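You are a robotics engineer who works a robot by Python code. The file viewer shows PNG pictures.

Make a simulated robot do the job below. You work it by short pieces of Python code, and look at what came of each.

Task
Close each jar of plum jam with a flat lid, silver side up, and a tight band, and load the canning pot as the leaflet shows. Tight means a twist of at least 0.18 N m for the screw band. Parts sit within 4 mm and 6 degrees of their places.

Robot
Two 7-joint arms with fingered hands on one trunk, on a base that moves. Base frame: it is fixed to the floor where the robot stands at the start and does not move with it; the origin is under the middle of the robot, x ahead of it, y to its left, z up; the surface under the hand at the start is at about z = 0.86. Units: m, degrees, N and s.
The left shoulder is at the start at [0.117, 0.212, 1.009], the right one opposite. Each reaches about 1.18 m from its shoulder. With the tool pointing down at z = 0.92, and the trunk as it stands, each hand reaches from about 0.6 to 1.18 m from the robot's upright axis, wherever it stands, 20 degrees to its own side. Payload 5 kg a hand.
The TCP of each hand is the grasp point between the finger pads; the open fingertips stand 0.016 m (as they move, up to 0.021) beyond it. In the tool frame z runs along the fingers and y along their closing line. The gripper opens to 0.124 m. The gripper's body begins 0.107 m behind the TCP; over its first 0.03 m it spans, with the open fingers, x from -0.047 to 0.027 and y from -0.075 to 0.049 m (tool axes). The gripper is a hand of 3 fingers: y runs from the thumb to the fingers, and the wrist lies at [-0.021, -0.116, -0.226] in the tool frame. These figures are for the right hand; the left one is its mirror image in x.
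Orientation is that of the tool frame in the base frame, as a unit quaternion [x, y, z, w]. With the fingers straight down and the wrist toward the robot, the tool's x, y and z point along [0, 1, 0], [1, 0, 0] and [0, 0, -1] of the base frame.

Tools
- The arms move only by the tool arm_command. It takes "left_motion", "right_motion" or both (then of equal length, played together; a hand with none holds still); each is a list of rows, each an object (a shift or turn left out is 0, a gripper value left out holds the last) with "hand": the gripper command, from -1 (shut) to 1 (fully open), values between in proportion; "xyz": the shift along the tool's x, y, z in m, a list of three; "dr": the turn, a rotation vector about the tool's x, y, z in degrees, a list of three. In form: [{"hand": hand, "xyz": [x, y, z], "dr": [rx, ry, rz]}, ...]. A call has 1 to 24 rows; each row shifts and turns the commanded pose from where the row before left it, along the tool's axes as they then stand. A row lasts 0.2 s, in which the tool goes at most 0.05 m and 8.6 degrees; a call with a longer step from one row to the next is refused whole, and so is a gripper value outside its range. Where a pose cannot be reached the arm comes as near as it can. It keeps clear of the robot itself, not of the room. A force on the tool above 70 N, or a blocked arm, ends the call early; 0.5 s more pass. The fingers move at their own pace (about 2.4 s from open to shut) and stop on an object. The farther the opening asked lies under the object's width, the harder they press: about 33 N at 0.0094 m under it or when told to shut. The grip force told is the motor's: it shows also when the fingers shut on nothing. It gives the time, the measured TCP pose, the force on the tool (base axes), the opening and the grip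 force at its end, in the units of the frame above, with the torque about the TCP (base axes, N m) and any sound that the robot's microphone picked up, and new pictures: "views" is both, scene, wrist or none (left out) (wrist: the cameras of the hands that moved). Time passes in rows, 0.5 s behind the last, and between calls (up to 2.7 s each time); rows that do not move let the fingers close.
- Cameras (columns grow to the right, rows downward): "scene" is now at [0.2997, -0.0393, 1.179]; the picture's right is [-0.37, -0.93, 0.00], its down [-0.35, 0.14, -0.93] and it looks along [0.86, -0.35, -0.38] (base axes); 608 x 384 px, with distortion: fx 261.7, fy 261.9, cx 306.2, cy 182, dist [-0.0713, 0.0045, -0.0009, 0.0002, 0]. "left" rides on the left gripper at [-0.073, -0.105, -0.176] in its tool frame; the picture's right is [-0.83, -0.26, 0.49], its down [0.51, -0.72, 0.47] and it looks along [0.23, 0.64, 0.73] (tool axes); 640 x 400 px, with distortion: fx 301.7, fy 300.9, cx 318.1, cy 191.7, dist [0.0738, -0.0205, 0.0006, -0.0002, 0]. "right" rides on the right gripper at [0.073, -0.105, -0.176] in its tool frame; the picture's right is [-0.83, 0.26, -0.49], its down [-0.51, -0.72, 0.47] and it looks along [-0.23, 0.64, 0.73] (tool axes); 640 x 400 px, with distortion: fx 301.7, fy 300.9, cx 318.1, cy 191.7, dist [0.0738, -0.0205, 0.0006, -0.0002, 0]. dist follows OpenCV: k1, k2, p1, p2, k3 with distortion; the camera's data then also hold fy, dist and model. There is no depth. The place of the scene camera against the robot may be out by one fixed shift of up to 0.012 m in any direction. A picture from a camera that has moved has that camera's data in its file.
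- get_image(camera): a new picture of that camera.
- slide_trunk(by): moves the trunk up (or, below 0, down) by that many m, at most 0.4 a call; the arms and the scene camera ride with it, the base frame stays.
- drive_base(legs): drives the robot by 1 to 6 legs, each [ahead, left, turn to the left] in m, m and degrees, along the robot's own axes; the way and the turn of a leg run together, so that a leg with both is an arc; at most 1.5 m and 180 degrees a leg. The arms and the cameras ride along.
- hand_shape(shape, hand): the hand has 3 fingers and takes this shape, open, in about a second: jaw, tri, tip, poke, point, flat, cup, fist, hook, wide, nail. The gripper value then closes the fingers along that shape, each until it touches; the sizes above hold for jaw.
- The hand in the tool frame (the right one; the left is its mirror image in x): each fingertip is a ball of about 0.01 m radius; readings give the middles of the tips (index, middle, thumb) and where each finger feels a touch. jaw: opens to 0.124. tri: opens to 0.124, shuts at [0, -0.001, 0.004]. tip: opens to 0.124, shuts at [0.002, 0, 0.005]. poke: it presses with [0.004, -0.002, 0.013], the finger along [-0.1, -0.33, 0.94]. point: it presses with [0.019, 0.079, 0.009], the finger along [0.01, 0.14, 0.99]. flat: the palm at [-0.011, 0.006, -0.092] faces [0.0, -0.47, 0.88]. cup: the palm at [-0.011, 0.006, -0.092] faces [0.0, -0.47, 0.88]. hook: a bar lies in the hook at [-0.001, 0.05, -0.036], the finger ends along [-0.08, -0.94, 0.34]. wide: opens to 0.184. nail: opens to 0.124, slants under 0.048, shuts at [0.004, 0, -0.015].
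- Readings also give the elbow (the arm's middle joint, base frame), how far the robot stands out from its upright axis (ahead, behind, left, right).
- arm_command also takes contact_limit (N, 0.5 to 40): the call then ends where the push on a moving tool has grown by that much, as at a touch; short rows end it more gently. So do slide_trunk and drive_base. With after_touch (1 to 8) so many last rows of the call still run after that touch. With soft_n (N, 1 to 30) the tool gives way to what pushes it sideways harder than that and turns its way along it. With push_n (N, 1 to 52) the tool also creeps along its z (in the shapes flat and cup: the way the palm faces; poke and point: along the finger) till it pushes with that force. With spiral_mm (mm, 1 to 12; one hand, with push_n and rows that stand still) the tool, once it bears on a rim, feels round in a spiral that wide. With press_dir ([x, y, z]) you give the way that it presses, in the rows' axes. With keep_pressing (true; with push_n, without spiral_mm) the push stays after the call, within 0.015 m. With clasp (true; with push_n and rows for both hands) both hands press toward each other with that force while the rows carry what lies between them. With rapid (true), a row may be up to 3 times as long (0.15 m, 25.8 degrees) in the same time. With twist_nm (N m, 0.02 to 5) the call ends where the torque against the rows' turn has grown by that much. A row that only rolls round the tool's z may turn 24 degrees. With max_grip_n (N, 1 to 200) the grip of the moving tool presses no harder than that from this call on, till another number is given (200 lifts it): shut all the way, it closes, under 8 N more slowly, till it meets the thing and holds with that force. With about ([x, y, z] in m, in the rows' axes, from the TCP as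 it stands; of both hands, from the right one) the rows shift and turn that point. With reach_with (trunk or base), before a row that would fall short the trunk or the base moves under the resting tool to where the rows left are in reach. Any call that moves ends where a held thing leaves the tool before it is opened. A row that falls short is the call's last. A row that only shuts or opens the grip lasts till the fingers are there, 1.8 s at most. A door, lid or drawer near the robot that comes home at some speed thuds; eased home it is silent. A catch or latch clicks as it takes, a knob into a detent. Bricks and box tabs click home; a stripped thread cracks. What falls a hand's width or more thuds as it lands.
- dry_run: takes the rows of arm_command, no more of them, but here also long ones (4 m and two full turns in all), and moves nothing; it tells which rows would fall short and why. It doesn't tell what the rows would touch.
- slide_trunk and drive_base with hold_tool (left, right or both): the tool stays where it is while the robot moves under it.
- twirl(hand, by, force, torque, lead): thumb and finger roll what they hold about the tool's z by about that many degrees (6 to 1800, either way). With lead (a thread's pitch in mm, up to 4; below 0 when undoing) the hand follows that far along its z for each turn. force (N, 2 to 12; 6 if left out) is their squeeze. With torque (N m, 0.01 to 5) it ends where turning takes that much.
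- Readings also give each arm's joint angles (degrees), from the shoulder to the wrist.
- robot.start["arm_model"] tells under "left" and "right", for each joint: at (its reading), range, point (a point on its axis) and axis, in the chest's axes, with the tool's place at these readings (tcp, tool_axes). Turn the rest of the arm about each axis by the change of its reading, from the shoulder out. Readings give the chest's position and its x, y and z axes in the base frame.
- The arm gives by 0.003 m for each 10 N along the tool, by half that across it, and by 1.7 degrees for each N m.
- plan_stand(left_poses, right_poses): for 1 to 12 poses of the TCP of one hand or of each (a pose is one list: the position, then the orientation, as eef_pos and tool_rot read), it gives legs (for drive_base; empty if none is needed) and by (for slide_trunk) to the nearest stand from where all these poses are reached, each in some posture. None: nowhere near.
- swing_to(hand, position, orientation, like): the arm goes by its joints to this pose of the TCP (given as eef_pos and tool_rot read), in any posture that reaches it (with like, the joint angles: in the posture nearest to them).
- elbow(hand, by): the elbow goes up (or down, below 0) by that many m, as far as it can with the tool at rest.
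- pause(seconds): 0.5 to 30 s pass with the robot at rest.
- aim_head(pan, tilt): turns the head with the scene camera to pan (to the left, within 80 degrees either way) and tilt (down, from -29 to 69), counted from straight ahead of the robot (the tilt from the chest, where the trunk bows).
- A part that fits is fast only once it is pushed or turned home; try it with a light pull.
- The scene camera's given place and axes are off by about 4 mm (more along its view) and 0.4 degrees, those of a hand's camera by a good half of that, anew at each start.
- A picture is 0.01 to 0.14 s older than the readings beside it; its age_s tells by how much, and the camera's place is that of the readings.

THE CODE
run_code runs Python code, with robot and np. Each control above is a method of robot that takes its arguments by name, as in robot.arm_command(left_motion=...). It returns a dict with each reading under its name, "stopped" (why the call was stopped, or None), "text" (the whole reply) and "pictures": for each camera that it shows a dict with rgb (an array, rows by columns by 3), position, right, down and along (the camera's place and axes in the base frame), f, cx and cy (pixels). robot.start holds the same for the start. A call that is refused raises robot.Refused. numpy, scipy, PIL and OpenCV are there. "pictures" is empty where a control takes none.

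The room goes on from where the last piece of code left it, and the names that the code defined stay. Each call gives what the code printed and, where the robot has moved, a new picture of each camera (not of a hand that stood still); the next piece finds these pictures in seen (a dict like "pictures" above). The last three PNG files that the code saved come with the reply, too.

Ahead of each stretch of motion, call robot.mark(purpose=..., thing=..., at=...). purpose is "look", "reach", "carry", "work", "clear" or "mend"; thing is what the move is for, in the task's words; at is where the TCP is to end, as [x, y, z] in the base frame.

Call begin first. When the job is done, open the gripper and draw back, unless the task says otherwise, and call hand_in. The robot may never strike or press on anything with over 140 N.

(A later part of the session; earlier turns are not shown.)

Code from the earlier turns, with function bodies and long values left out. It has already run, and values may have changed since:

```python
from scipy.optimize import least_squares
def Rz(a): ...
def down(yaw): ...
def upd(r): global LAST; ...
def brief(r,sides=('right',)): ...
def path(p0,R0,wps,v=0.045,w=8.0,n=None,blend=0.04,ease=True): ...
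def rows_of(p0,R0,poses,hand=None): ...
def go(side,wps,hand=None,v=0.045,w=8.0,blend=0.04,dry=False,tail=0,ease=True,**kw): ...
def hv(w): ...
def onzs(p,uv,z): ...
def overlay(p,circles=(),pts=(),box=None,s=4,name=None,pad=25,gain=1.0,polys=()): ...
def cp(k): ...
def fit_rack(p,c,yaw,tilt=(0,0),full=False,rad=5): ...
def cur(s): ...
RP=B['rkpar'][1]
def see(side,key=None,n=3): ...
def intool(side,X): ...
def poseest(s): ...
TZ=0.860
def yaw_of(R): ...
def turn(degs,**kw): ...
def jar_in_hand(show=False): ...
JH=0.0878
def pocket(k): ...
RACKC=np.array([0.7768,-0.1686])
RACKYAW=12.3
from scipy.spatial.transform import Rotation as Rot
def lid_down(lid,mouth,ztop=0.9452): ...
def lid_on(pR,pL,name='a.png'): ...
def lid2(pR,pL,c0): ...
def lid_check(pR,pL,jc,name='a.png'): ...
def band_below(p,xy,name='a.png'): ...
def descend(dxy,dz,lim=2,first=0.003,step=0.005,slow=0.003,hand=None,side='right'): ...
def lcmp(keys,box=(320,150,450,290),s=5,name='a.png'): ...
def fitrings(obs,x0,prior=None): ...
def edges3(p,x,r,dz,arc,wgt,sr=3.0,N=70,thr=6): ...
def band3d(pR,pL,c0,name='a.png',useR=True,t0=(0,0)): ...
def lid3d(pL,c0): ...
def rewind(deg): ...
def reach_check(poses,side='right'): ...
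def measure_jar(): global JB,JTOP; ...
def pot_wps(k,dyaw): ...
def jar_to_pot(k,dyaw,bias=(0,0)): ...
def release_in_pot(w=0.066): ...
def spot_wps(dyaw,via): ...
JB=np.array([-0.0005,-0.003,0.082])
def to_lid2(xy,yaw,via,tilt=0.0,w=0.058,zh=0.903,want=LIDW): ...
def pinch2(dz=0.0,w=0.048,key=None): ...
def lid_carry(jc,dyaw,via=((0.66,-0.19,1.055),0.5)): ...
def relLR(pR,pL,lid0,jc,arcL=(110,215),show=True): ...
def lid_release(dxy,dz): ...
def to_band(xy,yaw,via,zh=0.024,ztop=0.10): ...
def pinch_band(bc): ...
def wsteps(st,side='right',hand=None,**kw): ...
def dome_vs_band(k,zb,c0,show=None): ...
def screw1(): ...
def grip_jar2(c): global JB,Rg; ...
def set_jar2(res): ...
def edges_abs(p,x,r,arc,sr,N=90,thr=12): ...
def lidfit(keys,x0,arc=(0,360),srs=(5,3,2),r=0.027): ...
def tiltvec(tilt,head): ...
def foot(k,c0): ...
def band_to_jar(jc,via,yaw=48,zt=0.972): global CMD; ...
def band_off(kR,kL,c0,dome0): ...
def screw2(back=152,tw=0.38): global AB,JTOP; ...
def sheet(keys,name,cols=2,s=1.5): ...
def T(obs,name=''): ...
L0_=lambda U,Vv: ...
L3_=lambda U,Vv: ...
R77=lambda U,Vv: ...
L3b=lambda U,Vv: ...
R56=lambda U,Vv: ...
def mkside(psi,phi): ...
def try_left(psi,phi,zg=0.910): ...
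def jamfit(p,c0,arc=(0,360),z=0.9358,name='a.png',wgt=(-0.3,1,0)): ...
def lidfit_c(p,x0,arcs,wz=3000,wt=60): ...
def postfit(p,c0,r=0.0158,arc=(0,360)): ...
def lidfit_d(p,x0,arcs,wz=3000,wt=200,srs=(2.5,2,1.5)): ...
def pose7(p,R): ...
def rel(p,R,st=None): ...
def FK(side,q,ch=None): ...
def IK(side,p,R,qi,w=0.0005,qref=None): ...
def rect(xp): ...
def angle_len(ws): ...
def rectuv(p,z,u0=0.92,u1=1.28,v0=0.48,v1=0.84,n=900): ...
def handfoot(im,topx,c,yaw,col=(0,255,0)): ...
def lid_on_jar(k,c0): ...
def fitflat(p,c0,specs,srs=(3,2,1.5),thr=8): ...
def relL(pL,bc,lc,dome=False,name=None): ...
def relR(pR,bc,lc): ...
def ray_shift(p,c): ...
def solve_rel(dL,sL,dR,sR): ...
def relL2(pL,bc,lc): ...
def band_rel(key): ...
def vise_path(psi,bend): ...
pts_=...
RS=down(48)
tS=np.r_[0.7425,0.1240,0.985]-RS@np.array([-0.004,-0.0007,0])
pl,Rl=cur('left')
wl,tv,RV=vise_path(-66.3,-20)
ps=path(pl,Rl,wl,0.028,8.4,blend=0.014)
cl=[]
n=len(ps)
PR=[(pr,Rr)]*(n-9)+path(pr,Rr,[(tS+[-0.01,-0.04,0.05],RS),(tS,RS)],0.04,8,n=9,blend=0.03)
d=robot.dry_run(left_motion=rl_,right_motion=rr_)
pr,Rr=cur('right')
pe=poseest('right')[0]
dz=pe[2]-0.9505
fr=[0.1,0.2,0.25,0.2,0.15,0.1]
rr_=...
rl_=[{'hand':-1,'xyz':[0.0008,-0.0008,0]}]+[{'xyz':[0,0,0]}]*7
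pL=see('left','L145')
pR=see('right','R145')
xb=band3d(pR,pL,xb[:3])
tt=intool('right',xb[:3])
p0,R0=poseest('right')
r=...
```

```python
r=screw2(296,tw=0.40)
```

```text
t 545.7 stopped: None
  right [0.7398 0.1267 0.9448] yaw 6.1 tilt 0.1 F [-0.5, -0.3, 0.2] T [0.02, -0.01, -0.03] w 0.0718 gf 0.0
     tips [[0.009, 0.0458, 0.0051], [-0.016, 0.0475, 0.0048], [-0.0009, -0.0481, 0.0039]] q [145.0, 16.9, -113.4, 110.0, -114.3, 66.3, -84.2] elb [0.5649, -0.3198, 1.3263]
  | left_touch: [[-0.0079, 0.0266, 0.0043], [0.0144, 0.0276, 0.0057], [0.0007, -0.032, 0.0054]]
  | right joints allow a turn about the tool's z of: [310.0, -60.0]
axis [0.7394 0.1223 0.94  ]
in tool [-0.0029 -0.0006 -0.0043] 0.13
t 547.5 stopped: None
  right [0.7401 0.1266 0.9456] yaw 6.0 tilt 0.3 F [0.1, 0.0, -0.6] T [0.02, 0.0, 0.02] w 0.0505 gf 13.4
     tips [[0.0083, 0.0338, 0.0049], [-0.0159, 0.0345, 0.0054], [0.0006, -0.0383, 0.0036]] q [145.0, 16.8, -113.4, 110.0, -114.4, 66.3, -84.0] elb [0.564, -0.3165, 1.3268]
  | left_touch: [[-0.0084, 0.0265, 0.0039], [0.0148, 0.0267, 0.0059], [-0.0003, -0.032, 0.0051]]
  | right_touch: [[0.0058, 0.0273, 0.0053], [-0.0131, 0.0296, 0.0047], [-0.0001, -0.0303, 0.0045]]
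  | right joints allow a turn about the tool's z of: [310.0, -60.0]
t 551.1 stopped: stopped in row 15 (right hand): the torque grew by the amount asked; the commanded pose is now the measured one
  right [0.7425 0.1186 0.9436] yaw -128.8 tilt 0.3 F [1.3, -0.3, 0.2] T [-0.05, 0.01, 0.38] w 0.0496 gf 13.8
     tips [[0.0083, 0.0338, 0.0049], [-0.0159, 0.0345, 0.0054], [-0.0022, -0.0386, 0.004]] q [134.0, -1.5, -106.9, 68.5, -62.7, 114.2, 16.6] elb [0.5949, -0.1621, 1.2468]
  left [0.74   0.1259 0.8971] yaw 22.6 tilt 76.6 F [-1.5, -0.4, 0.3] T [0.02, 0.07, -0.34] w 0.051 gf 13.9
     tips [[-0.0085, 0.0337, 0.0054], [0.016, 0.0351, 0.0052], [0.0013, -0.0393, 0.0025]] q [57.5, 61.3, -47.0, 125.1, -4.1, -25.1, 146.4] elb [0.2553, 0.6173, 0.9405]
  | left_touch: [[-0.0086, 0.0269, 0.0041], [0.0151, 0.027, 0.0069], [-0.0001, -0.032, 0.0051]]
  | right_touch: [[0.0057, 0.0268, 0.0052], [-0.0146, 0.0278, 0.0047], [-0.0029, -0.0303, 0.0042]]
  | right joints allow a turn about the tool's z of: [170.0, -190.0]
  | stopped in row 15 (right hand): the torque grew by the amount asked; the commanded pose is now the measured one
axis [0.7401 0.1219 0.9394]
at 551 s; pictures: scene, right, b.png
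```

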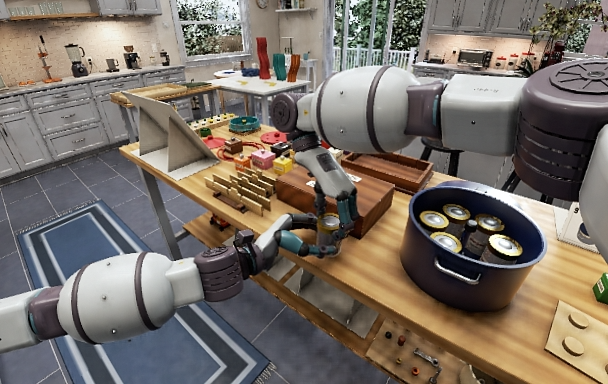

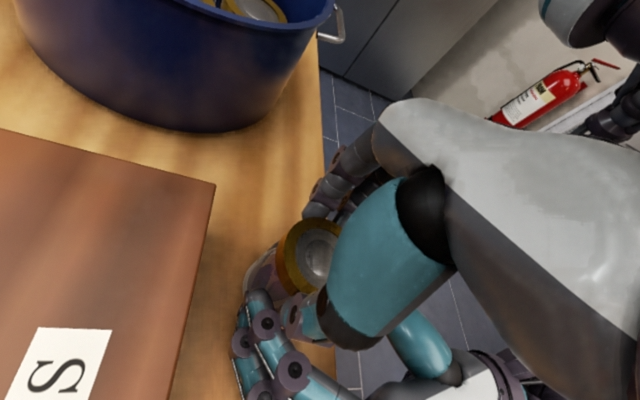

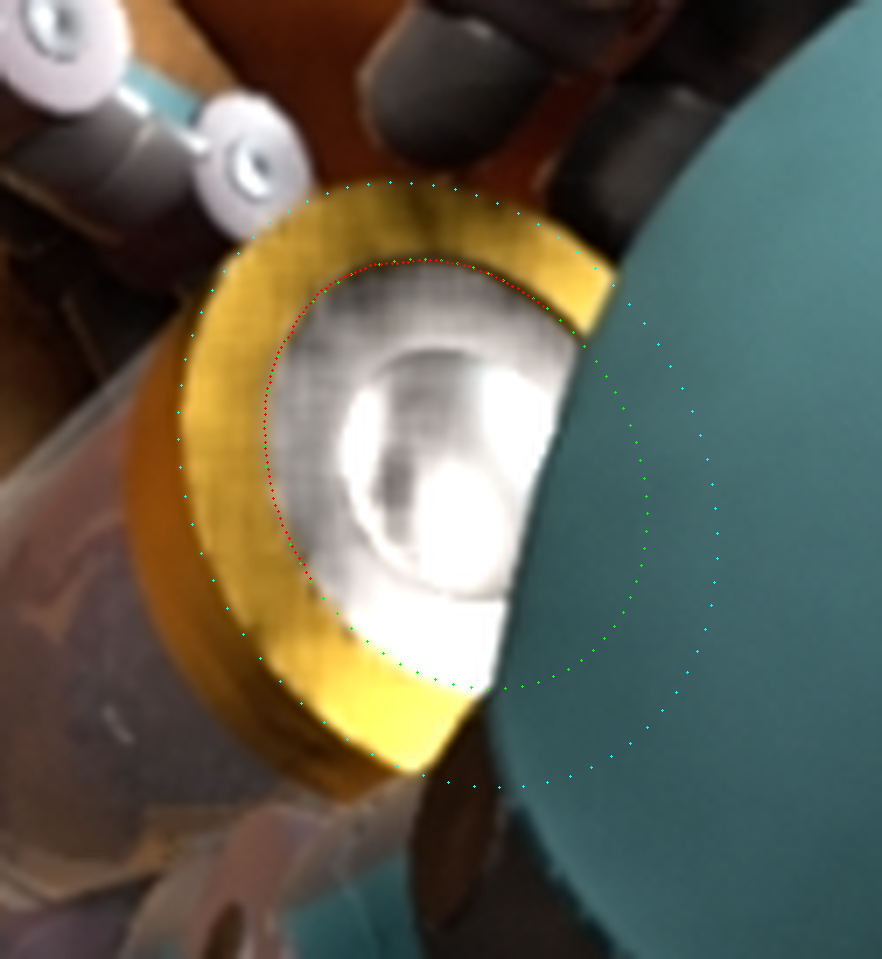

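```python
robot.mark(purpose='clear',thing='closed jar of plum jam',at=[0.69,0.25,0.99])
r=upd(robot.arm_command(left_motion=[{'hand':hv(0.085)}])); brief(r,('right','left'))
measure_jar()
p=cp('R117'); tops={}
for k in range(4):
    c0=np.r_[pocket(k)[:2]+[0.001,0],0.961]
    x,res,E=fitflat(p,c0,[(0.0214,(0,360),(0.5,0.5,-1.2))],srs=(8,4,2)); tops[k]=x; print(k,x.round(4),round(res,2),(x[:2]-pocket(k)[:2]).round(4))
overlay(p,circles=[(tops[k],0.030) for k in tops]+[((0.778,-0.1686,z),0.011) for z in (0.96,0.975,0.99)],s=4,pad=10,gain=1.3,name='a.png')
```

```text
t 552.8 stopped: None
  right [0.7426 0.1186 0.9433] yaw -129.4 tilt 0.4 F [0.8, -0.3, 0.3] T [-0.04, 0.03, -0.04] w 0.0505 gf 13.7
     tips [[0.0083, 0.0338, 0.0049], [-0.0159, 0.0345, 0.0054], [0.0019, -0.0379, 0.0037]] q [133.9, -1.5, -106.9, 68.4, -62.5, 114.1, 17.2] elb [0.594, -0.1642, 1.2449]
  left [0.7404 0.1263 0.8969] yaw 23.1 tilt 76.5 F [-0.4, 0.1, 0.4] T [-0.03, 0.0, -0.03] w 0.0856 gf 0.0
     tips [[-0.0087, 0.0507, 0.0055], [0.0158, 0.0517, 0.0048], [0.0001, -0.0537, 0.0052]] q [57.1, 61.1, -46.6, 125.2, -4.7, -25.8, 146.6] elb [0.2507, 0.6187, 0.9422]
  | left_mean force: [0.1, -0.18, 0.11]
  | right_mean force: [0.09, 0.06, 0.34]
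  | right_touch: [[0.006, 0.0277, 0.005], [-0.0133, 0.0285, 0.0045], [0.0013, -0.0302, 0.0032]]
  | left joints allow a turn about the tool's z of: [360.0, -170.0]
top [0.7416 0.1222 0.9478] 0.12 JB [-0.0037 -0.001   0.0832]
0 [ 0.7561 -0.235   0.961 ] 0.37 [0.0008 0.001 ]
1 [ 0.8276 -0.2212  0.961 ] 0.52 [ 0.0032 -0.0003]
2 [ 0.8479 -0.1534  0.961 ] 0.83 [0.002  0.0002]
3 [ 0.8013 -0.0996  0.961 ] 0.95 [0.003  0.0016]
at 553 s; pictures: scene, left, b.png, a.png
```

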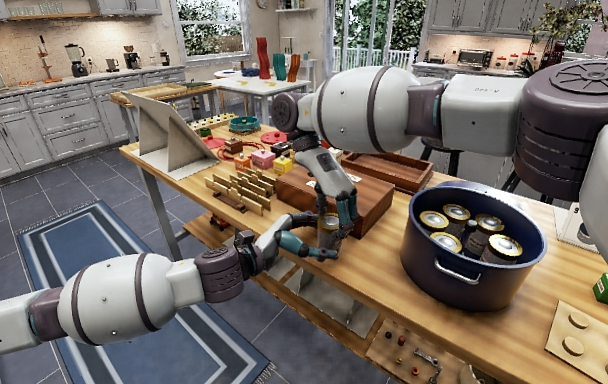

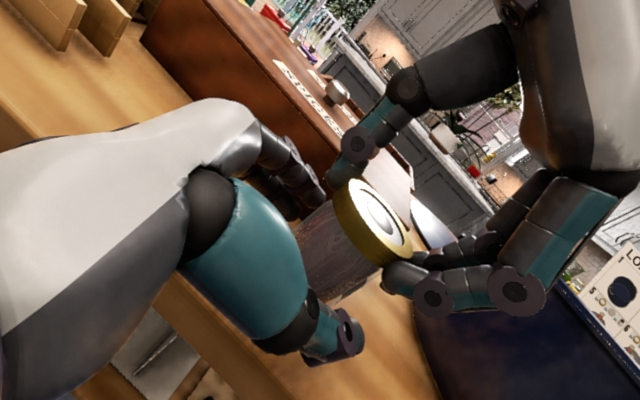

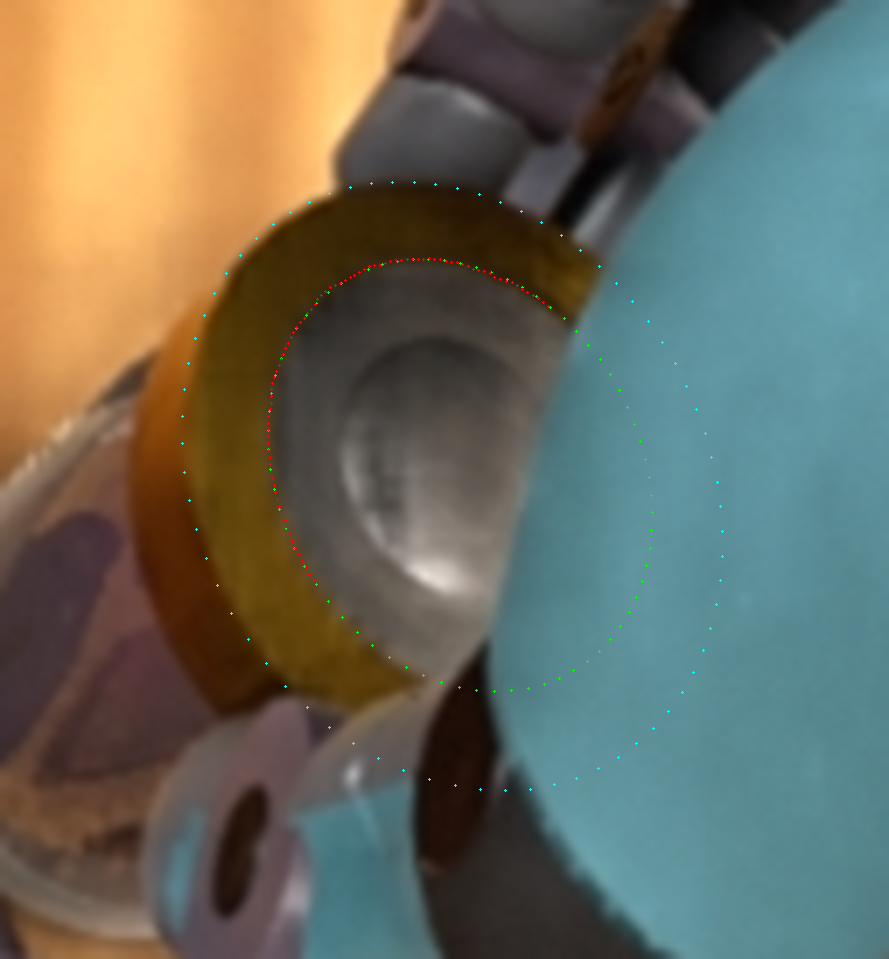

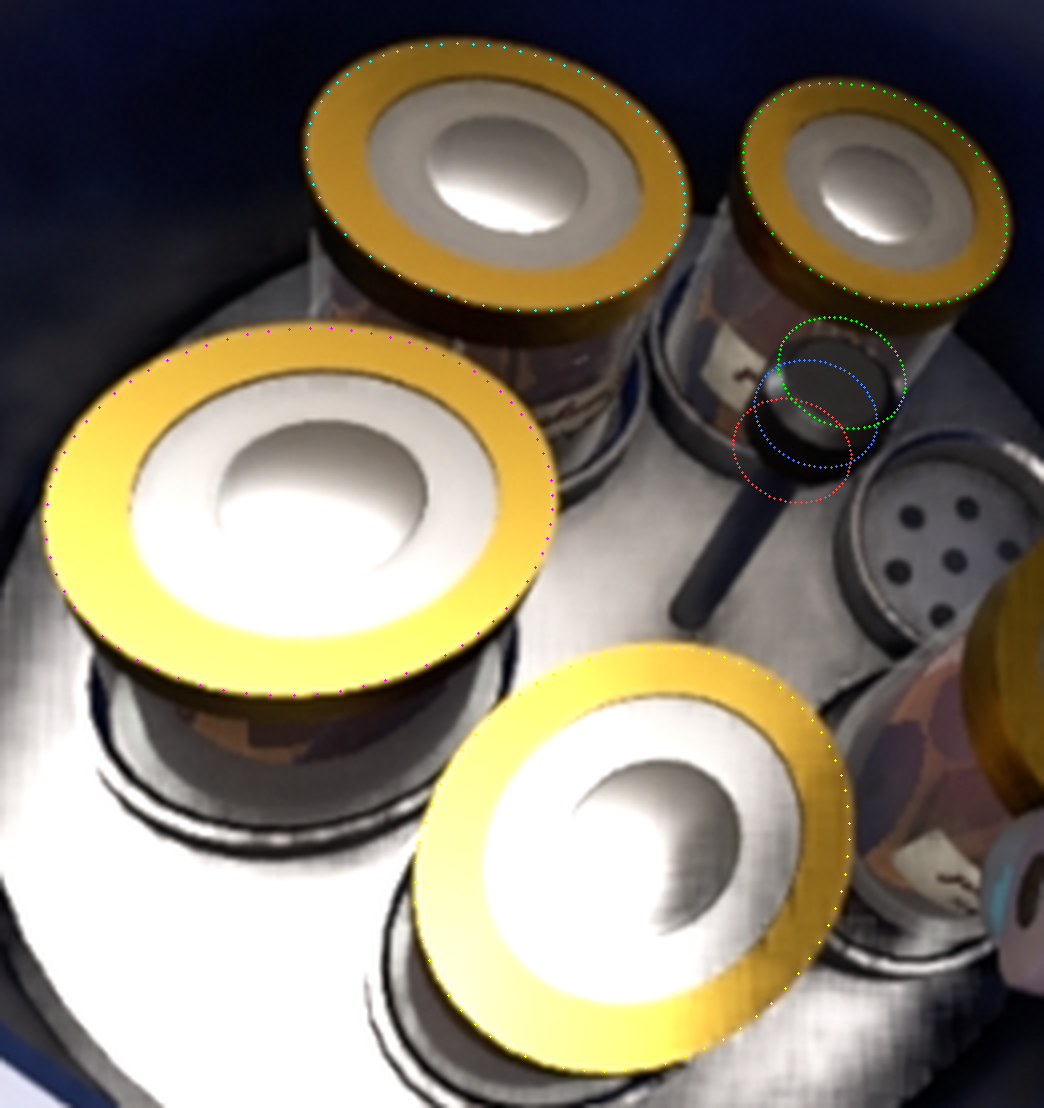

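```python
def chain(pts,n=6):
    pts=np.array(pts,float); return np.vstack([np.linspace(pts[i],pts[i+1],n) for i in range(len(pts)-1)])
def handmodel(dy=0.0):
    F=[[0,0.0342+dy,0.005,0.0095],[0,0.044+dy,-0.011,0.011],[0,0.053+dy*0.6,-0.040,0.012],[0,0.040,-0.098,0.012]]
    out=[]
    for x_ in (0.0085,-0.016):
        c=chain(F); c[:,0]=x_; out.append(c)
    out.append(chain([[0.0005,-0.038-dy,0.004,0.010],[0.0005,-0.049-dy*0.8,-0.02,0.012],[0.0005,-0.050-dy*0.4,-0.063,0.014]]))
    return np.vstack(out)
PC=np.array([0.778,-0.1687]); PK5=np.array([0.7089,-0.1836]); NB=[np.array([0.7561,-0.235]),np.array([0.730,-0.1165])]
def clear(R,bottom,H,det=False):
    p=bottom-R@JB; X=p+H[:,:3]@R.T; rr=H[:,3]; cs=[]
    for c,r_,zt in [(NB[0],0.0305,0.961),(NB[1],0.0305,0.961),(PC,0.011,0.984)]:
        dr=np.linalg.norm(X[:,:2]-c,axis=1)-r_; dz=X[:,2]-zt
        cs.append((np.where((dr>0)&(dz>0),np.hypot(dr,dz),np.maximum(dr,dz))-rr).min())
    dr=0.124-np.linalg.norm(X[:,:2]-PC,axis=1); dz=X[:,2]-0.995
    cs.append((np.where((dr>0)&(dz>0),np.hypot(dr,dz),np.maximum(dr,dz))-rr).min())
    return np.array(cs) if det else min(cs)
H=handmodel(0.0); res_=[]
for yaw in list(range(-130,-20,4))+list(range(60,150,4))+list(range(-10,40,6)):
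    best_=None
    for tl in (0,2,3.5):
        for td in (range(0,360,30) if tl else [0]):
            ax=np.array([-np.sin(np.radians(td)),np.cos(np.radians(td)),0]); R=Rot.from_rotvec(ax*np.radians(tl)).as_matrix()@down(yaw)
            off=0.001*np.array([np.cos(np.radians(td)),np.sin(np.radians(td))])*(tl>0)
            h=0.030
            while h>=-1e-6 and clear(R,np.r_[PK5+off,0.8728+h],H)>0: h-=0.001
            sc=(round(h+0.001,3),-clear(R,np.r_[PK5+off,0.8728],H),tl,td)
            if tl==0: h0=sc[0]
            if best_ is None or sc<best_: best_=sc
    res_.append((yaw,h0,best_[0],round(-best_[1],4),best_[2],best_[3]))
print([r_ for r_ in res_ if r_[2]<=0.009])
```

```text
[(-50, 0.018, 0.009, np.float64(-0.0043), 3.5, 120), (-46, 0.018, 0.008, np.float64(-0.0038), 3.5, 150), (72, 0.017, 0.008, np.float64(-0.004), 3.5, 270), (76, 0.018, 0.008, np.float64(-0.004), 3.5, 270), (104, 0.019, 0.009, np.float64(-0.0035), 3.5, 240), (108, 0.018, 0.006, np.float64(-0.0017), 3.5, 240), (112, 0.017, -0.0, np.float64(0.0002), 3.5, 210), (116, 0.016, 0.007, np.float64(-0.002), 3.5, 210)]
at 553 s; pictures: none, as the robot has not moved
```

```python
JB0=JB.copy()
def handmodel2(cx,dy=0.0):
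    out=[]
    for x_ in (0.0085,-0.016):
        y=np.sqrt(0.0378**2-(x_-cx)**2)-0.0012; y=max(y,0.0315)+dy-0.0342
        c=chain([[0,0.0342+y,0.005,0.0095],[0,0.044+y*0.9,-0.011,0.011],[0,0.053+y*0.6,-0.040,0.012],[0,0.040,-0.098,0.012]]); c[:,0]=x_; out.append(c)
    out.append(chain([[0.0005,-0.038-dy,0.004,0.010],[0.0005,-0.049-dy*0.8,-0.02,0.012],[0.0005,-0.050-dy*0.4,-0.063,0.014]]))
    return np.vstack(out)
for jz in (0.0832,0.087,0.089):
  for cx in (-0.0037,-0.007,-0.010):
    JB=np.array([cx,-0.001,jz]); H=handmodel2(cx); out=[]
    for tl in (0,1.5):
        b_=(-1,)
        for yaw in np.arange(100,124,1.0):
            for td in ((180,195,210,225) ):
                ax=np.array([-np.sin(np.radians(td)),np.cos(np.radians(td)),0]); R=Rot.from_rotvec(ax*np.radians(tl)).as_matrix()@down(yaw)
                c_=clear(R,np.r_[PK5+0.0015*np.array([np.cos(np.radians(td)),np.sin(np.radians(td))]),0.8728],H,True)
                if c_.min()>b_[0]: b_=(round(float(c_.min()),4),yaw,td,c_.round(4).tolist())
        out.append(b_)
    print(jz,cx,out)
JB=JB0.copy()
```

```text
0.0832 -0.0037 [(-0.0038, np.float64(114.0), 195, [-0.0038, -0.0037, 0.0565, 0.0042]), (-0.0019, np.float64(114.0), 195, [-0.0019, -0.0016, 0.0583, 0.0014])]
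0.0832 -0.007 [(-0.0013, np.float64(114.0), 180, [-0.0013, -0.0011, 0.0598, 0.002]), (0.0004, np.float64(113.0), 210, [0.0004, 0.0009, 0.0603, 0.0006])]
0.0832 -0.01 [(0.0011, np.float64(113.0), 210, [0.0012, 0.0012, 0.0616, 0.0011]), (0.0014, np.float64(110.0), 225, [0.0041, 0.0015, 0.0606, 0.0014])]
0.087 -0.0037 [(-0.0027, np.float64(114.0), 195, [-0.0026, -0.0027, 0.0565, 0.0049]), (-0.0008, np.float64(115.0), 180, [-0.0008, -0.0006, 0.058, 0.0009])]
0.087 -0.007 [(-0.0002, np.float64(114.0), 180, [-0.0002, -0.0002, 0.0598, 0.0028]), (0.0014, np.float64(112.0), 225, [0.0014, 0.0014, 0.059, 0.0029])]
0.087 -0.01 [(0.002, np.float64(113.0), 225, [0.002, 0.0021, 0.0613, 0.0022]), (0.0022, np.float64(110.0), 225, [0.0052, 0.0026, 0.0606, 0.0022])]
0.089 -0.0037 [(-0.0021, np.float64(114.0), 210, [-0.0021, -0.0021, 0.0563, 0.0058]), (-0.0002, np.float64(114.0), 195, [0.0001, -0.0002, 0.0584, 0.0027])]
0.089 -0.007 [(0.0005, np.float64(114.0), 195, [0.0006, 0.0005, 0.0597, 0.0035]), (0.0019, np.float64(113.0), 210, [0.0024, 0.0024, 0.0604, 0.0019])]
0.089 -0.01 [(0.0027, np.float64(113.0), 225, [0.0028, 0.0027, 0.0613, 0.0028]), (0.0027, np.float64(110.0), 225, [0.0058, 0.0032, 0.0606, 0.0027])]
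at 553 s; pictures: none, as the robot has not moved
```

```python
p0,R0=poseest('right')
robot.mark(purpose='reach',thing='closed jar of plum jam, gripped higher to fit between its neighbours',at=(p0+R0@np.array([0.0033,0,-0.0042])).tolist())
r=upd(robot.arm_command(right_motion=[{'hand':hv(0.062)},{'xyz':[0.002,0,-0.0025]},{'xyz':[0.0013,0,-0.0017]}])); brief(r)
JTOP=TZ+JH-poseest('right')[0][2]; top,m=jar_in_hand(True); print(intool('right',top-[0,0,JH]).round(4),m)
```

```text
t 554.9 stopped: None
  right [0.7464 0.1169 0.9472] yaw -129.3 tilt 0.4 F [0.1, -0.3, -0.3] T [0.02, 0.01, 0.02] w 0.062 gf 0.1
     tips [[0.0095, 0.0398, 0.0043], [-0.0159, 0.0411, 0.0047], [0.0004, -0.0418, 0.0047]] q [135.2, -1.8, -108.5, 67.9, -61.1, 113.4, 16.0] elb [0.5931, -0.1607, 1.2536]
  | right joints allow a turn about the tool's z of: [170.0, -190.0]
[-0.0071  0.0004  0.0874] 0.12217974846853165
at 555 s; pictures: scene, right, b.png
```

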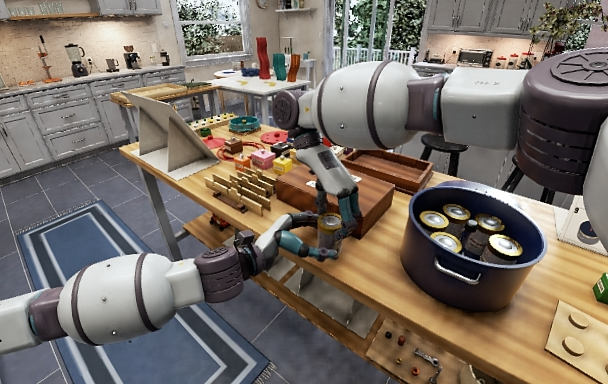

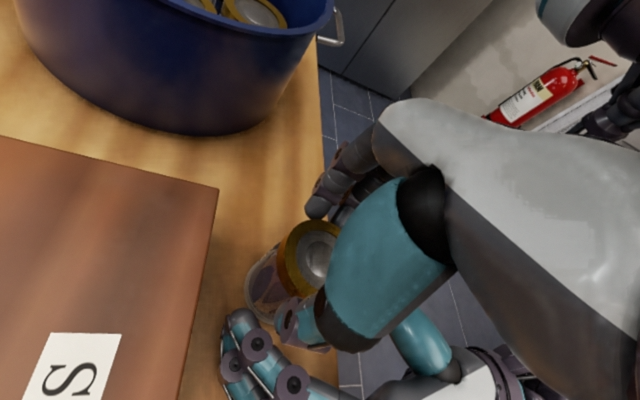

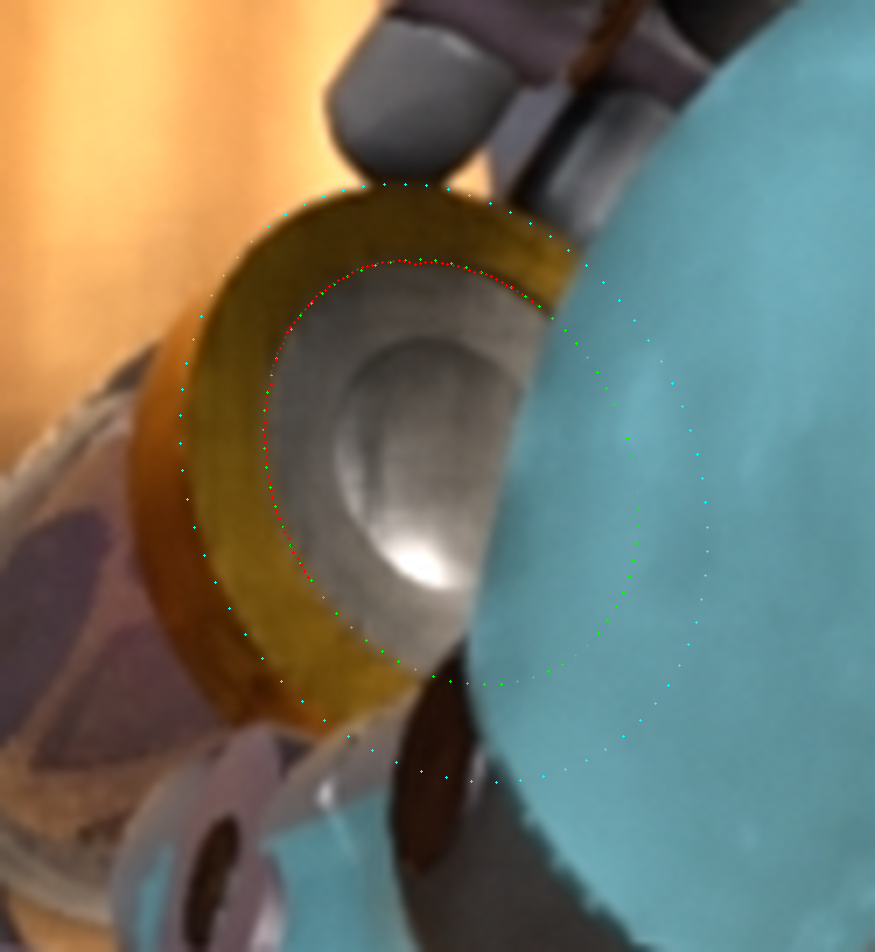

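```python
r=upd(robot.arm_command(right_motion=[{'hand':-1}],max_grip_n=14)); brief(r)
measure_jar()
p0,R0=cur('right'); y0=yaw_of(R0); dyaw=113-360-y0; print(dyaw)
Rp=Rz(dyaw)@R0; t=np.r_[PK5+[-0.001,-0.0005],0.906]-Rp@JB
wps=[(np.r_[p0[:2],1.115],Rz(dyaw*0.15)@R0),(np.r_[t[:2],1.115],Rp),(t+[0,0,0.05],Rp),(t,Rp)]
d=go('right',wps+[(t-[0,0,0.033],Rp)],v=0.045,blend=0.028,dry=True)
```

```text
t 556.4 stopped: None
  right [0.7459 0.117  0.9476] yaw -129.3 tilt 0.4 F [0.7, -1.1, 0.3] T [-0.03, -0.01, 0.0] w 0.0501 gf 14.2
     tips [[0.009, 0.0342, 0.0051], [-0.016, 0.0364, 0.0047], [0.0, -0.0374, 0.0045]] q [135.2, -1.8, -108.5, 67.9, -61.1, 113.4, 16.1] elb [0.5931, -0.1607, 1.2536]
  | left_mean force: [0.22, -0.06, 0.04]
  | right_mean force: [-0.12, -0.39, 0.12]
  | right_touch: [[0.0056, 0.0267, 0.0049], [-0.0129, 0.0302, 0.0045], [0.0009, -0.0283, 0.0034]]
  | right joints allow a turn about the tool's z of: [170.0, -190.0]
top [0.741  0.1211 0.948 ] 0.13 JB [-0.0068 -0.0002  0.0877]
-117.81159304433785
21 rows
every row is in reach
right fingertips at the last pose, as now bent (base frame): [[0.679, -0.157, 0.954], [0.7, -0.145, 0.954], [0.714, -0.219, 0.955]]
at 556 s; pictures: scene, right, b.png
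```

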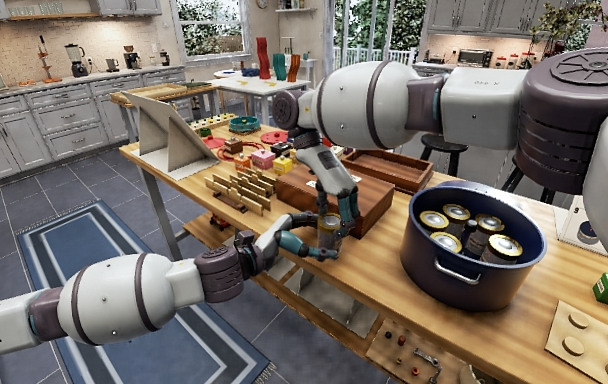

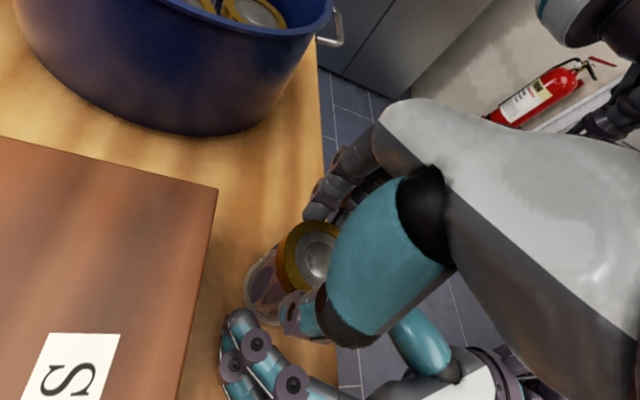

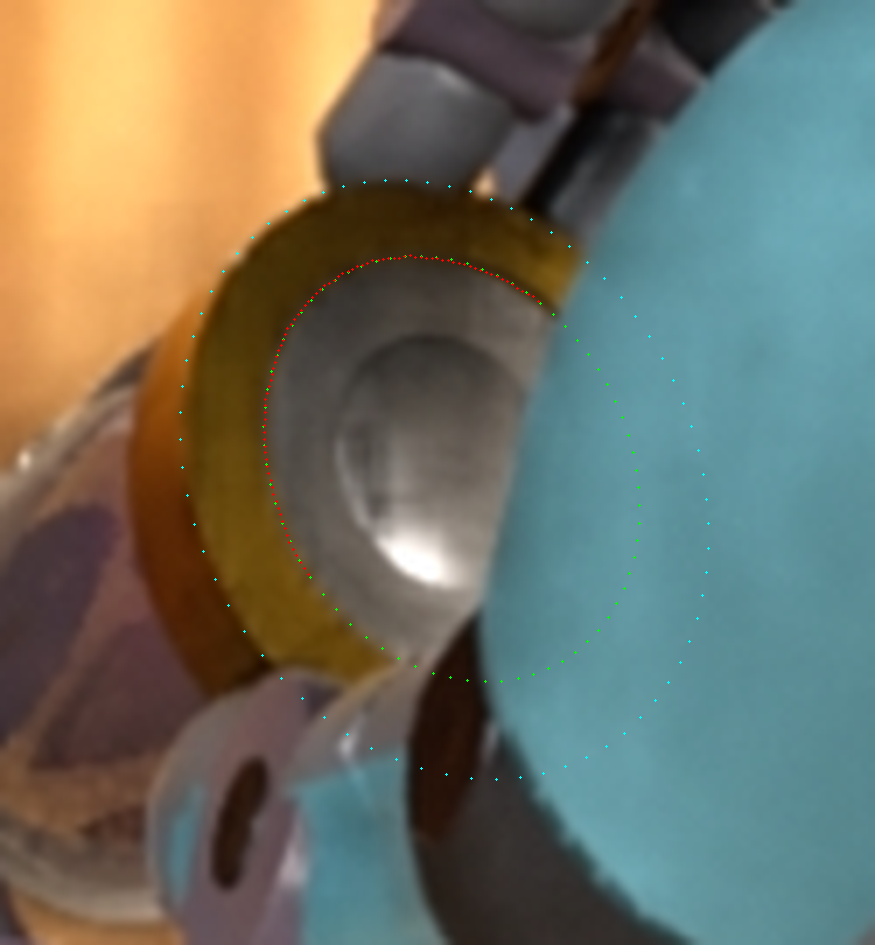

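```python
p0,R0=cur('right'); pl,Rl=cur('left')
td=np.radians(215); Tl=Rot.from_rotvec(np.array([-np.sin(td),np.cos(td),0])*np.radians(1.2)).as_matrix()
Rp=Tl@Rz(dyaw)@R0; t=np.r_[PK5+[-0.001,-0.0007],0.908]-Rp@JB
wps=[(np.r_[p0[:2],1.118],Rz(dyaw*0.15)@R0),(np.r_[t[:2],1.118],Rp),(t+[0,0,0.05],Rp),(t,Rp)]
robot.mark(purpose='carry',thing='closed jar of plum jam, into the rack',at=(t-[0,0,0.035]).tolist())
pa=p0+[0,0,0.004]; pb=pa+[0,0,0.012]
PR=[(pa,R0),(pb,R0)]+path(pb,R0,wps,0.038,8.3,blend=0.028); n=len(PR)
PL=[(pl,Rl)]*6+path(pl,Rl,[(pl-0.05*Rl[:,2]+[0,0,0.02],Rl),(np.array([0.675,0.255,1.0]),Rl)],0.02,8,blend=0.03); PL+=[PL[-1]]*(n-len(PL)); print(n,len(PL))
a1,a2=rows_of(pl,Rl,PL),rows_of(p0,R0,PR)
d=robot.dry_run(left_motion=a1[:24],right_motion=a2[:24]); print(d['text'][:120])
if 'every row is in reach' in d['text']:
    while a2:
        r=upd(robot.arm_command(left_motion=a1[:24],right_motion=a2[:24])); a1=a1[24:]; a2=a2[24:]
        if r['stopped']: print('STOPPED',r['stopped']); break
    brief(r); pe,Re=poseest('right'); print('bottom',(pe+Re@JB).round(4),'res',(t-pe).round(4))
    pR=see('right','R150'); pS=see('scene','S150',n=5)
    out=fit_rack(pR,(*RACKC,0.874),RACKYAW,rad=5); print(np.round(out[0],4))
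```

```text
22 22
every row is in reach
left fingertips at the last pose, as now bent (base frame): [[0.724, 0.268, 1.008], [0.722, 0.274,
t 561.3 stopped: None
  right [ 0.702  -0.1884  0.9952] yaw 113.0 tilt 1.0 F [0.7, -0.5, -3.2] T [-0.03, -0.01, 0.01] w 0.0495 gf 14.0
     tips [[0.0083, 0.0328, 0.0045], [-0.016, 0.0364, 0.0047], [-0.0011, -0.0368, 0.0041]] q [146.2, 52.2, -114.7, 100.3, -40.5, 70.2, 101.9] elb [0.4239, -0.5699, 1.272]
  | right_touch: [[0.0066, 0.0276, 0.0052], [-0.0132, 0.0301, 0.0051], [-0.0012, -0.0287, 0.0036]]
  | left joints allow a turn about the tool's z of: [360.0, -160.0]
  | right joints allow a turn about the tool's z of: [60.0, -290.0]
bottom [ 0.7094 -0.1852  0.9074] res [-0.0016  0.0009  0.0006]
[ 0.7757 -0.171   0.874   0.      0.      0.2029  0.0185]
at 562 s; pictures: scene, right, left
```

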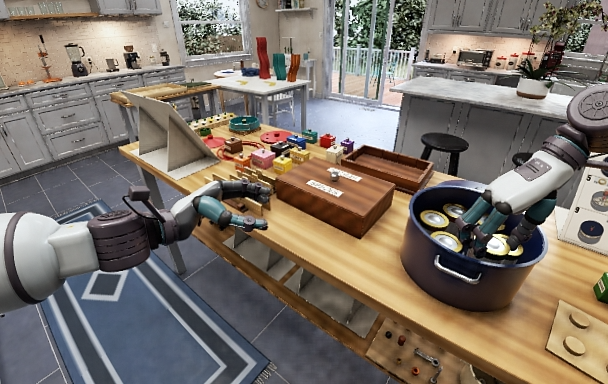

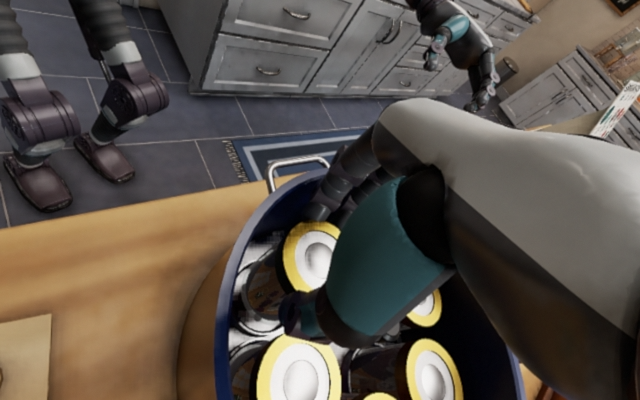

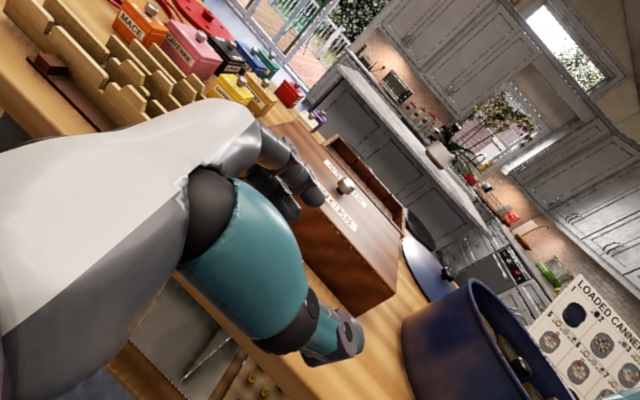

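```python
p=cp('R150'); p0,R0=cur('right'); offs=[]
for k,arc in ((0,(60,300)),(2,(0,360)),(3,(-60,60))):
    x,res,E=fitflat(p,tops[k],[(0.0214,arc,(0.5,0.5,-1.2))],srs=(8,4,2)); print(k,x.round(4),round(res,2),(x-tops[k])[:2].round(4),len(E)); offs.append(x)
jb=p0+R0@JB; print('jar bottom',jb.round(4))
rx=out[0]; a5=rx[5]+np.radians(180); pk=rx[:2]+RP*np.array([np.cos(a5),np.sin(a5)]); print('pocket by rack fit',pk.round(4))
overlay(p,circles=[(np.r_[pk,0.888],0.032),(np.r_[pk,0.888],0.035),(jb,0.029),(offs[0],0.0305),((0.7768,-0.169,0.995),0.130),((0.7768,-0.169,0.995),0.124)],box=(205,150,365,400),s=5,gain=1.8,name='a.png')
```

```text
0 [ 0.7557 -0.2367  0.961 ] 0.2 [-0.0004 -0.0016] 54
2 [ 0.8469 -0.1557  0.961 ] 0.29 [-0.001  -0.0024] 47
3 [ 0.8005 -0.1031  0.961 ] 0.29 [-0.0008 -0.0035] 64
jar bottom [ 0.7094 -0.1851  0.9071]
pocket by rack fit [ 0.7065 -0.1853]
at 562 s; pictures: a.png
```

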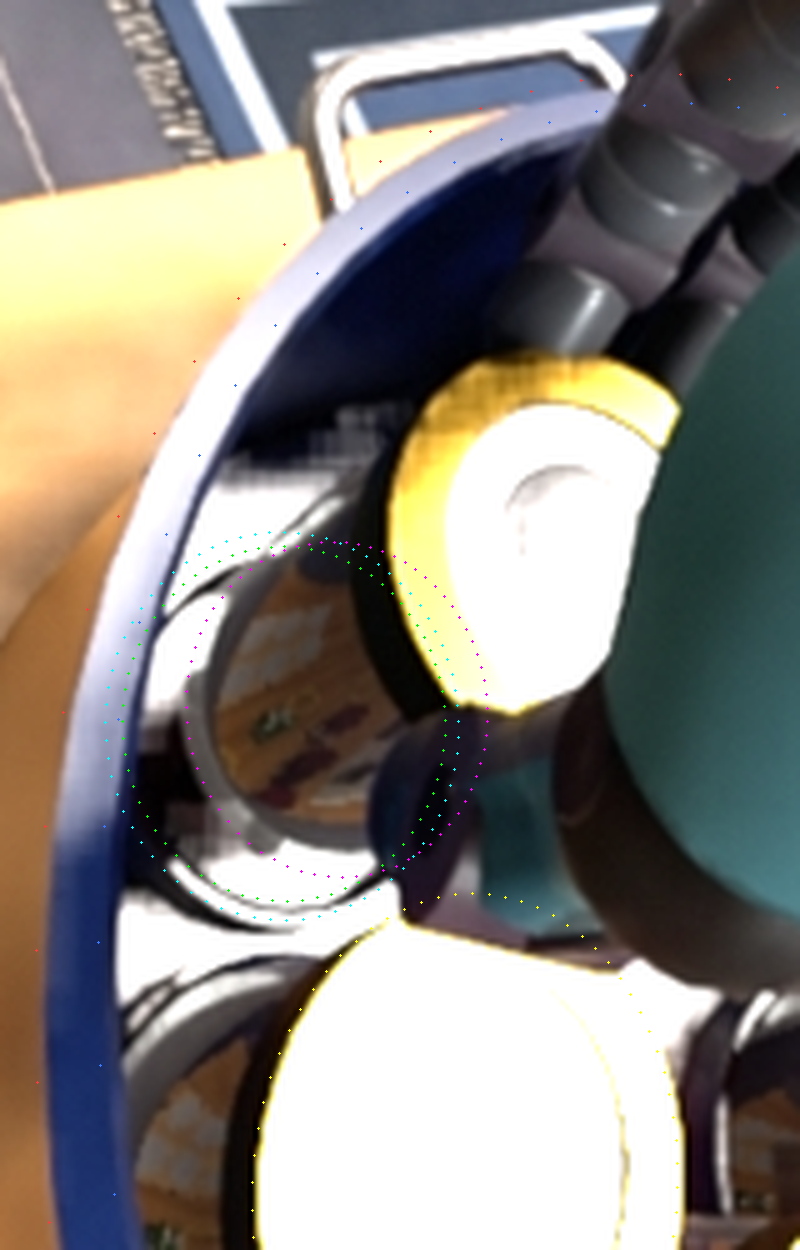

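```python
top,rt,Et=fitflat(p,jb+[0,0,JH],[(0.0214,(113-10,113+150),(-0.5,-0.5,1.2))],srs=(4,2,1.5)); top2,rt2,Et2=fitflat(p,jb+[0,0,JH],[(0.0214,(113-10,113+150),(0.5,0.5,-1.2))],srs=(4,2,1.5)); print('top',top.round(4),round(rt,2),top2.round(4),round(rt2,2),'pred',(p0+R0@(JB-[0,0,JH])).round(4))
ft,rf,Ef=fitflat(p,jb+[-0.003,0.003,0.001],[(0.029,(113+60,113+200),(1,1,1))],srs=(5,3,2),thr=20); print('foot',ft.round(4),round(rf,2),len(Ef))
def fitcirc(p,c0,r0,arc,w,srs=(6,3,2),thr=15):
    c=np.array(c0,float); r_=r0
    for sr in srs:
        E=edges3(p,np.r_[c,0,0],r_,0,arc,w,sr,thr=thr,N=120); X=onzs(p,E,c[2])[:,:2]
        s=least_squares(lambda y:(np.linalg.norm(X-y[:2],axis=1)-y[2])*1000,np.r_[c[:2],r_],loss='cauchy',f_scale=0.5,x_scale=1e-3); c[:2]=s.x[:2]; r_=s.x[2]
    return c,r_,E
ci,ri,Ei=fitcirc(p,(0.778,-0.17,0.995),0.123,(150,250),(1,1,1)); print('rim inner',ci.round(4),round(ri,4),len(Ei))
overlay(p,circles=[(np.r_[0.7075,-0.1855,0.888],0.032),(ft,0.029),(top2,0.0214),(ci,ri)],pts=list(Ef)+list(Et2)+list(Ei),box=(205,170,365,350),s=6,gain=1.2,name='a.png')
```

```text
top [ 0.7094 -0.1851  0.9949] 0.0 [ 0.708  -0.1867  0.9949] 0.23 pred [ 0.708  -0.1858  0.9949]
foot [ 0.7089 -0.1815  0.9081] 0.65 57
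rim inner [ 0.7783 -0.1699  0.995 ] 0.1234 91
at 562 s; pictures: a.png
```

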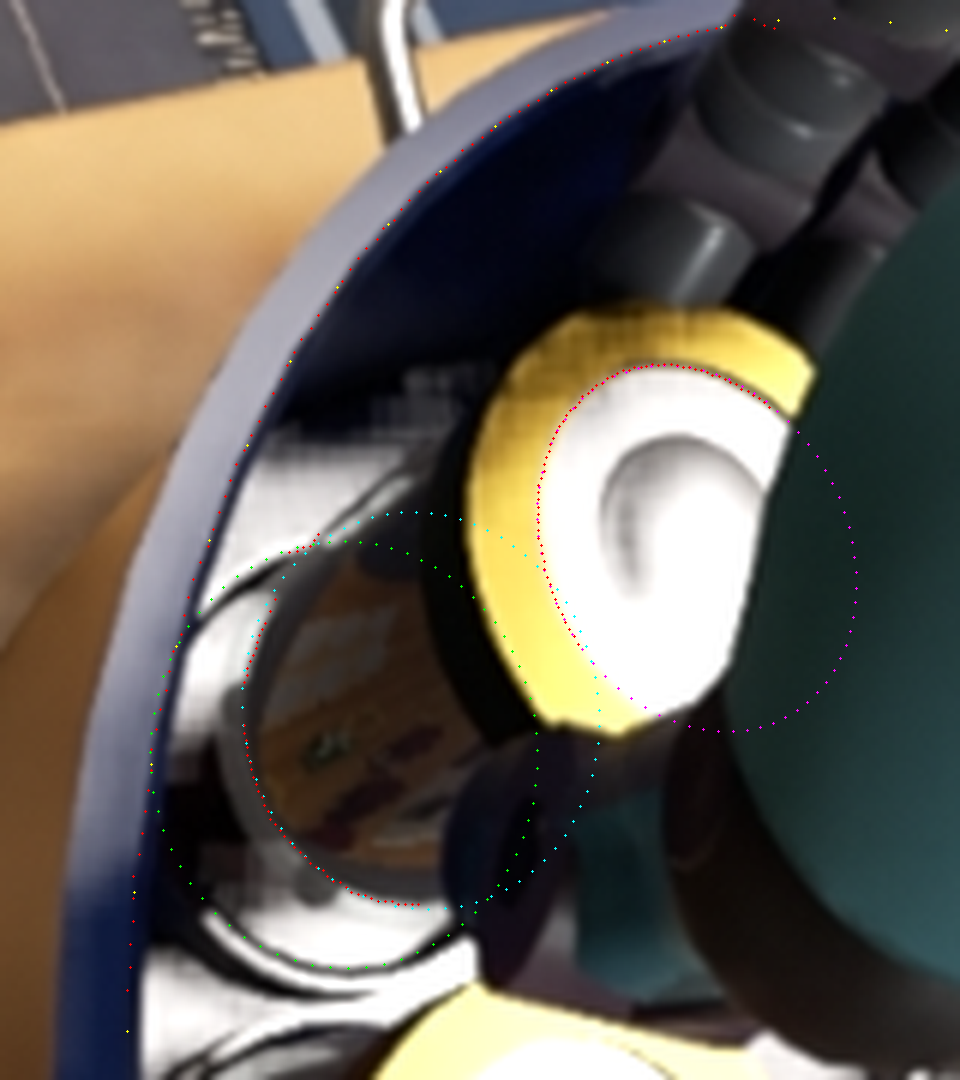

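```python
p0,R0=cur('right'); JB=intool('right',np.array([0.7084,-0.1820,0.9072])); JTp=intool('right',top2); print(JB.round(4),JTp.round(4))
PC=np.array([0.7783,-0.1700]); NB=[np.array([0.7557,-0.2367]),np.array([0.7293,-0.1188])]; PK5=np.array([0.7075,-0.1855])
out_=[]
for x_,y_ in ((0.0085,0.0332),(-0.016,0.0364)):
    y=y_-0.0342; c=chain([[0,0.0342+y,0.005,0.0095],[0,0.044+y*0.9,-0.011,0.011],[0,0.053+y*0.6,-0.040,0.012],[0,0.040,-0.098,0.012]]); c[:,0]=x_; out_.append(c)
out_.append(chain([[-0.0005,-0.0372,0.004,0.010],[0,-0.0485,-0.02,0.012],[0,-0.050,-0.063,0.014]])); H=np.vstack(out_)
cand=[]
for rx_ in np.arange(-4,0.1,0.5):
  for ry_ in np.arange(-2.5,2.6,0.5):
    for rz_ in (-3,-1.5,0,1.5,3):
        R=Rot.from_rotvec(np.radians([rx_,ry_,rz_])).as_matrix()@R0; ax=R@(JTp-JB); tl=np.degrees(np.arccos(ax[2]/np.linalg.norm(ax)))
        if tl>2.0: continue
        c_=clear(R,np.r_[PK5+[-0.001,-0.0002],0.8728],H,True); cand.append((round(float(c_.min()),4),rx_,ry_,rz_,round(tl,1),c_.round(4).tolist()))
cand.sort(reverse=True)
for c_ in cand[:5]: print(c_)
```

```text
[-0.0071  0.0031  0.0877] [-0.0064 -0.001  -0.0001]
(0.0008, np.float64(-1.5), np.float64(-0.5), 0, np.float64(1.7), [0.0014, 0.0008, 0.0607, 0.001])
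(0.0002, np.float64(-1.5), np.float64(0.0), 0, np.float64(1.6), [0.0006, 0.0002, 0.06, 0.0021])
(0.0002, np.float64(-1.5), np.float64(-0.5), 1.5, np.float64(1.7), [0.0004, 0.0017, 0.0615, 0.0002])
(0.0002, np.float64(-2.0), np.float64(-0.5), 0, np.float64(1.3), [0.0016, 0.0002, 0.0608, 0.0006])
(-0.0, np.float64(-2.0), np.float64(0.0), 1.5, np.float64(1.1), [-0.0, 0.0005, 0.0607, 0.001])
at 562 s; pictures: none, as the robot has not moved
```

```python
p0,R0=cur('right'); Rn=Rot.from_rotvec(np.radians([-1.8,-0.3,0])).as_matrix()@R0
tn=np.r_[0.7068+0.0011,-0.1857-0.0006,0.8925]-Rn@JB
r=go('right',[(tn+[0,0,0.006],Rn),(tn,Rn)],v=0.006,w=1.0,blend=0.002,ease=False,contact_limit=3); brief(r)
p=see('right','R151'); p1,R1=cur('right'); jb=p1+R1@JB
x0_,res,E=fitflat(p,np.r_[NB[0],0.961],[(0.0214,(60,300),(0.5,0.5,-1.2))],srs=(6,3,2)); sh=x0_[:2]-NB[0]; print('frame shift',sh.round(4),'foot',jb.round(4),'rel pocket',(jb[:2]-PK5-sh).round(4))
overlay(p,circles=[(np.r_[PK5+sh,0.888],0.032),(jb,0.029),(x0_,0.0305)],box=(205,170,365,370),s=5,gain=1.3,name='a.png')
```

```text
t 562.5 stopped: None
  right [ 0.6983 -0.1903  0.9794] yaw 112.6 tilt 1.7 F [-0.5, 0.2, -3.4] T [0.01, 0.05, 0.02] w 0.0501 gf 14.2
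     tips [[0.0093, 0.0343, 0.0045], [-0.016, 0.0364, 0.0047], [0.0007, -0.0368, 0.0045]] q [145.9, 52.2, -115.5, 101.4, -42.7, 69.0, 103.0] elb [0.4241, -0.5699, 1.2689]
  | right_touch: [[0.006, 0.0274, 0.0049], [-0.0132, 0.0299, 0.0053], [0.0001, -0.0295, 0.0043]]
  | right joints allow a turn about the tool's z of: [50.0, -290.0]
frame shift [0.0002 0.0008] foot [ 0.7067 -0.1865  0.8929] rel pocket [-0.001  -0.0018]
at 563 s; pictures: scene, right, a.png
```

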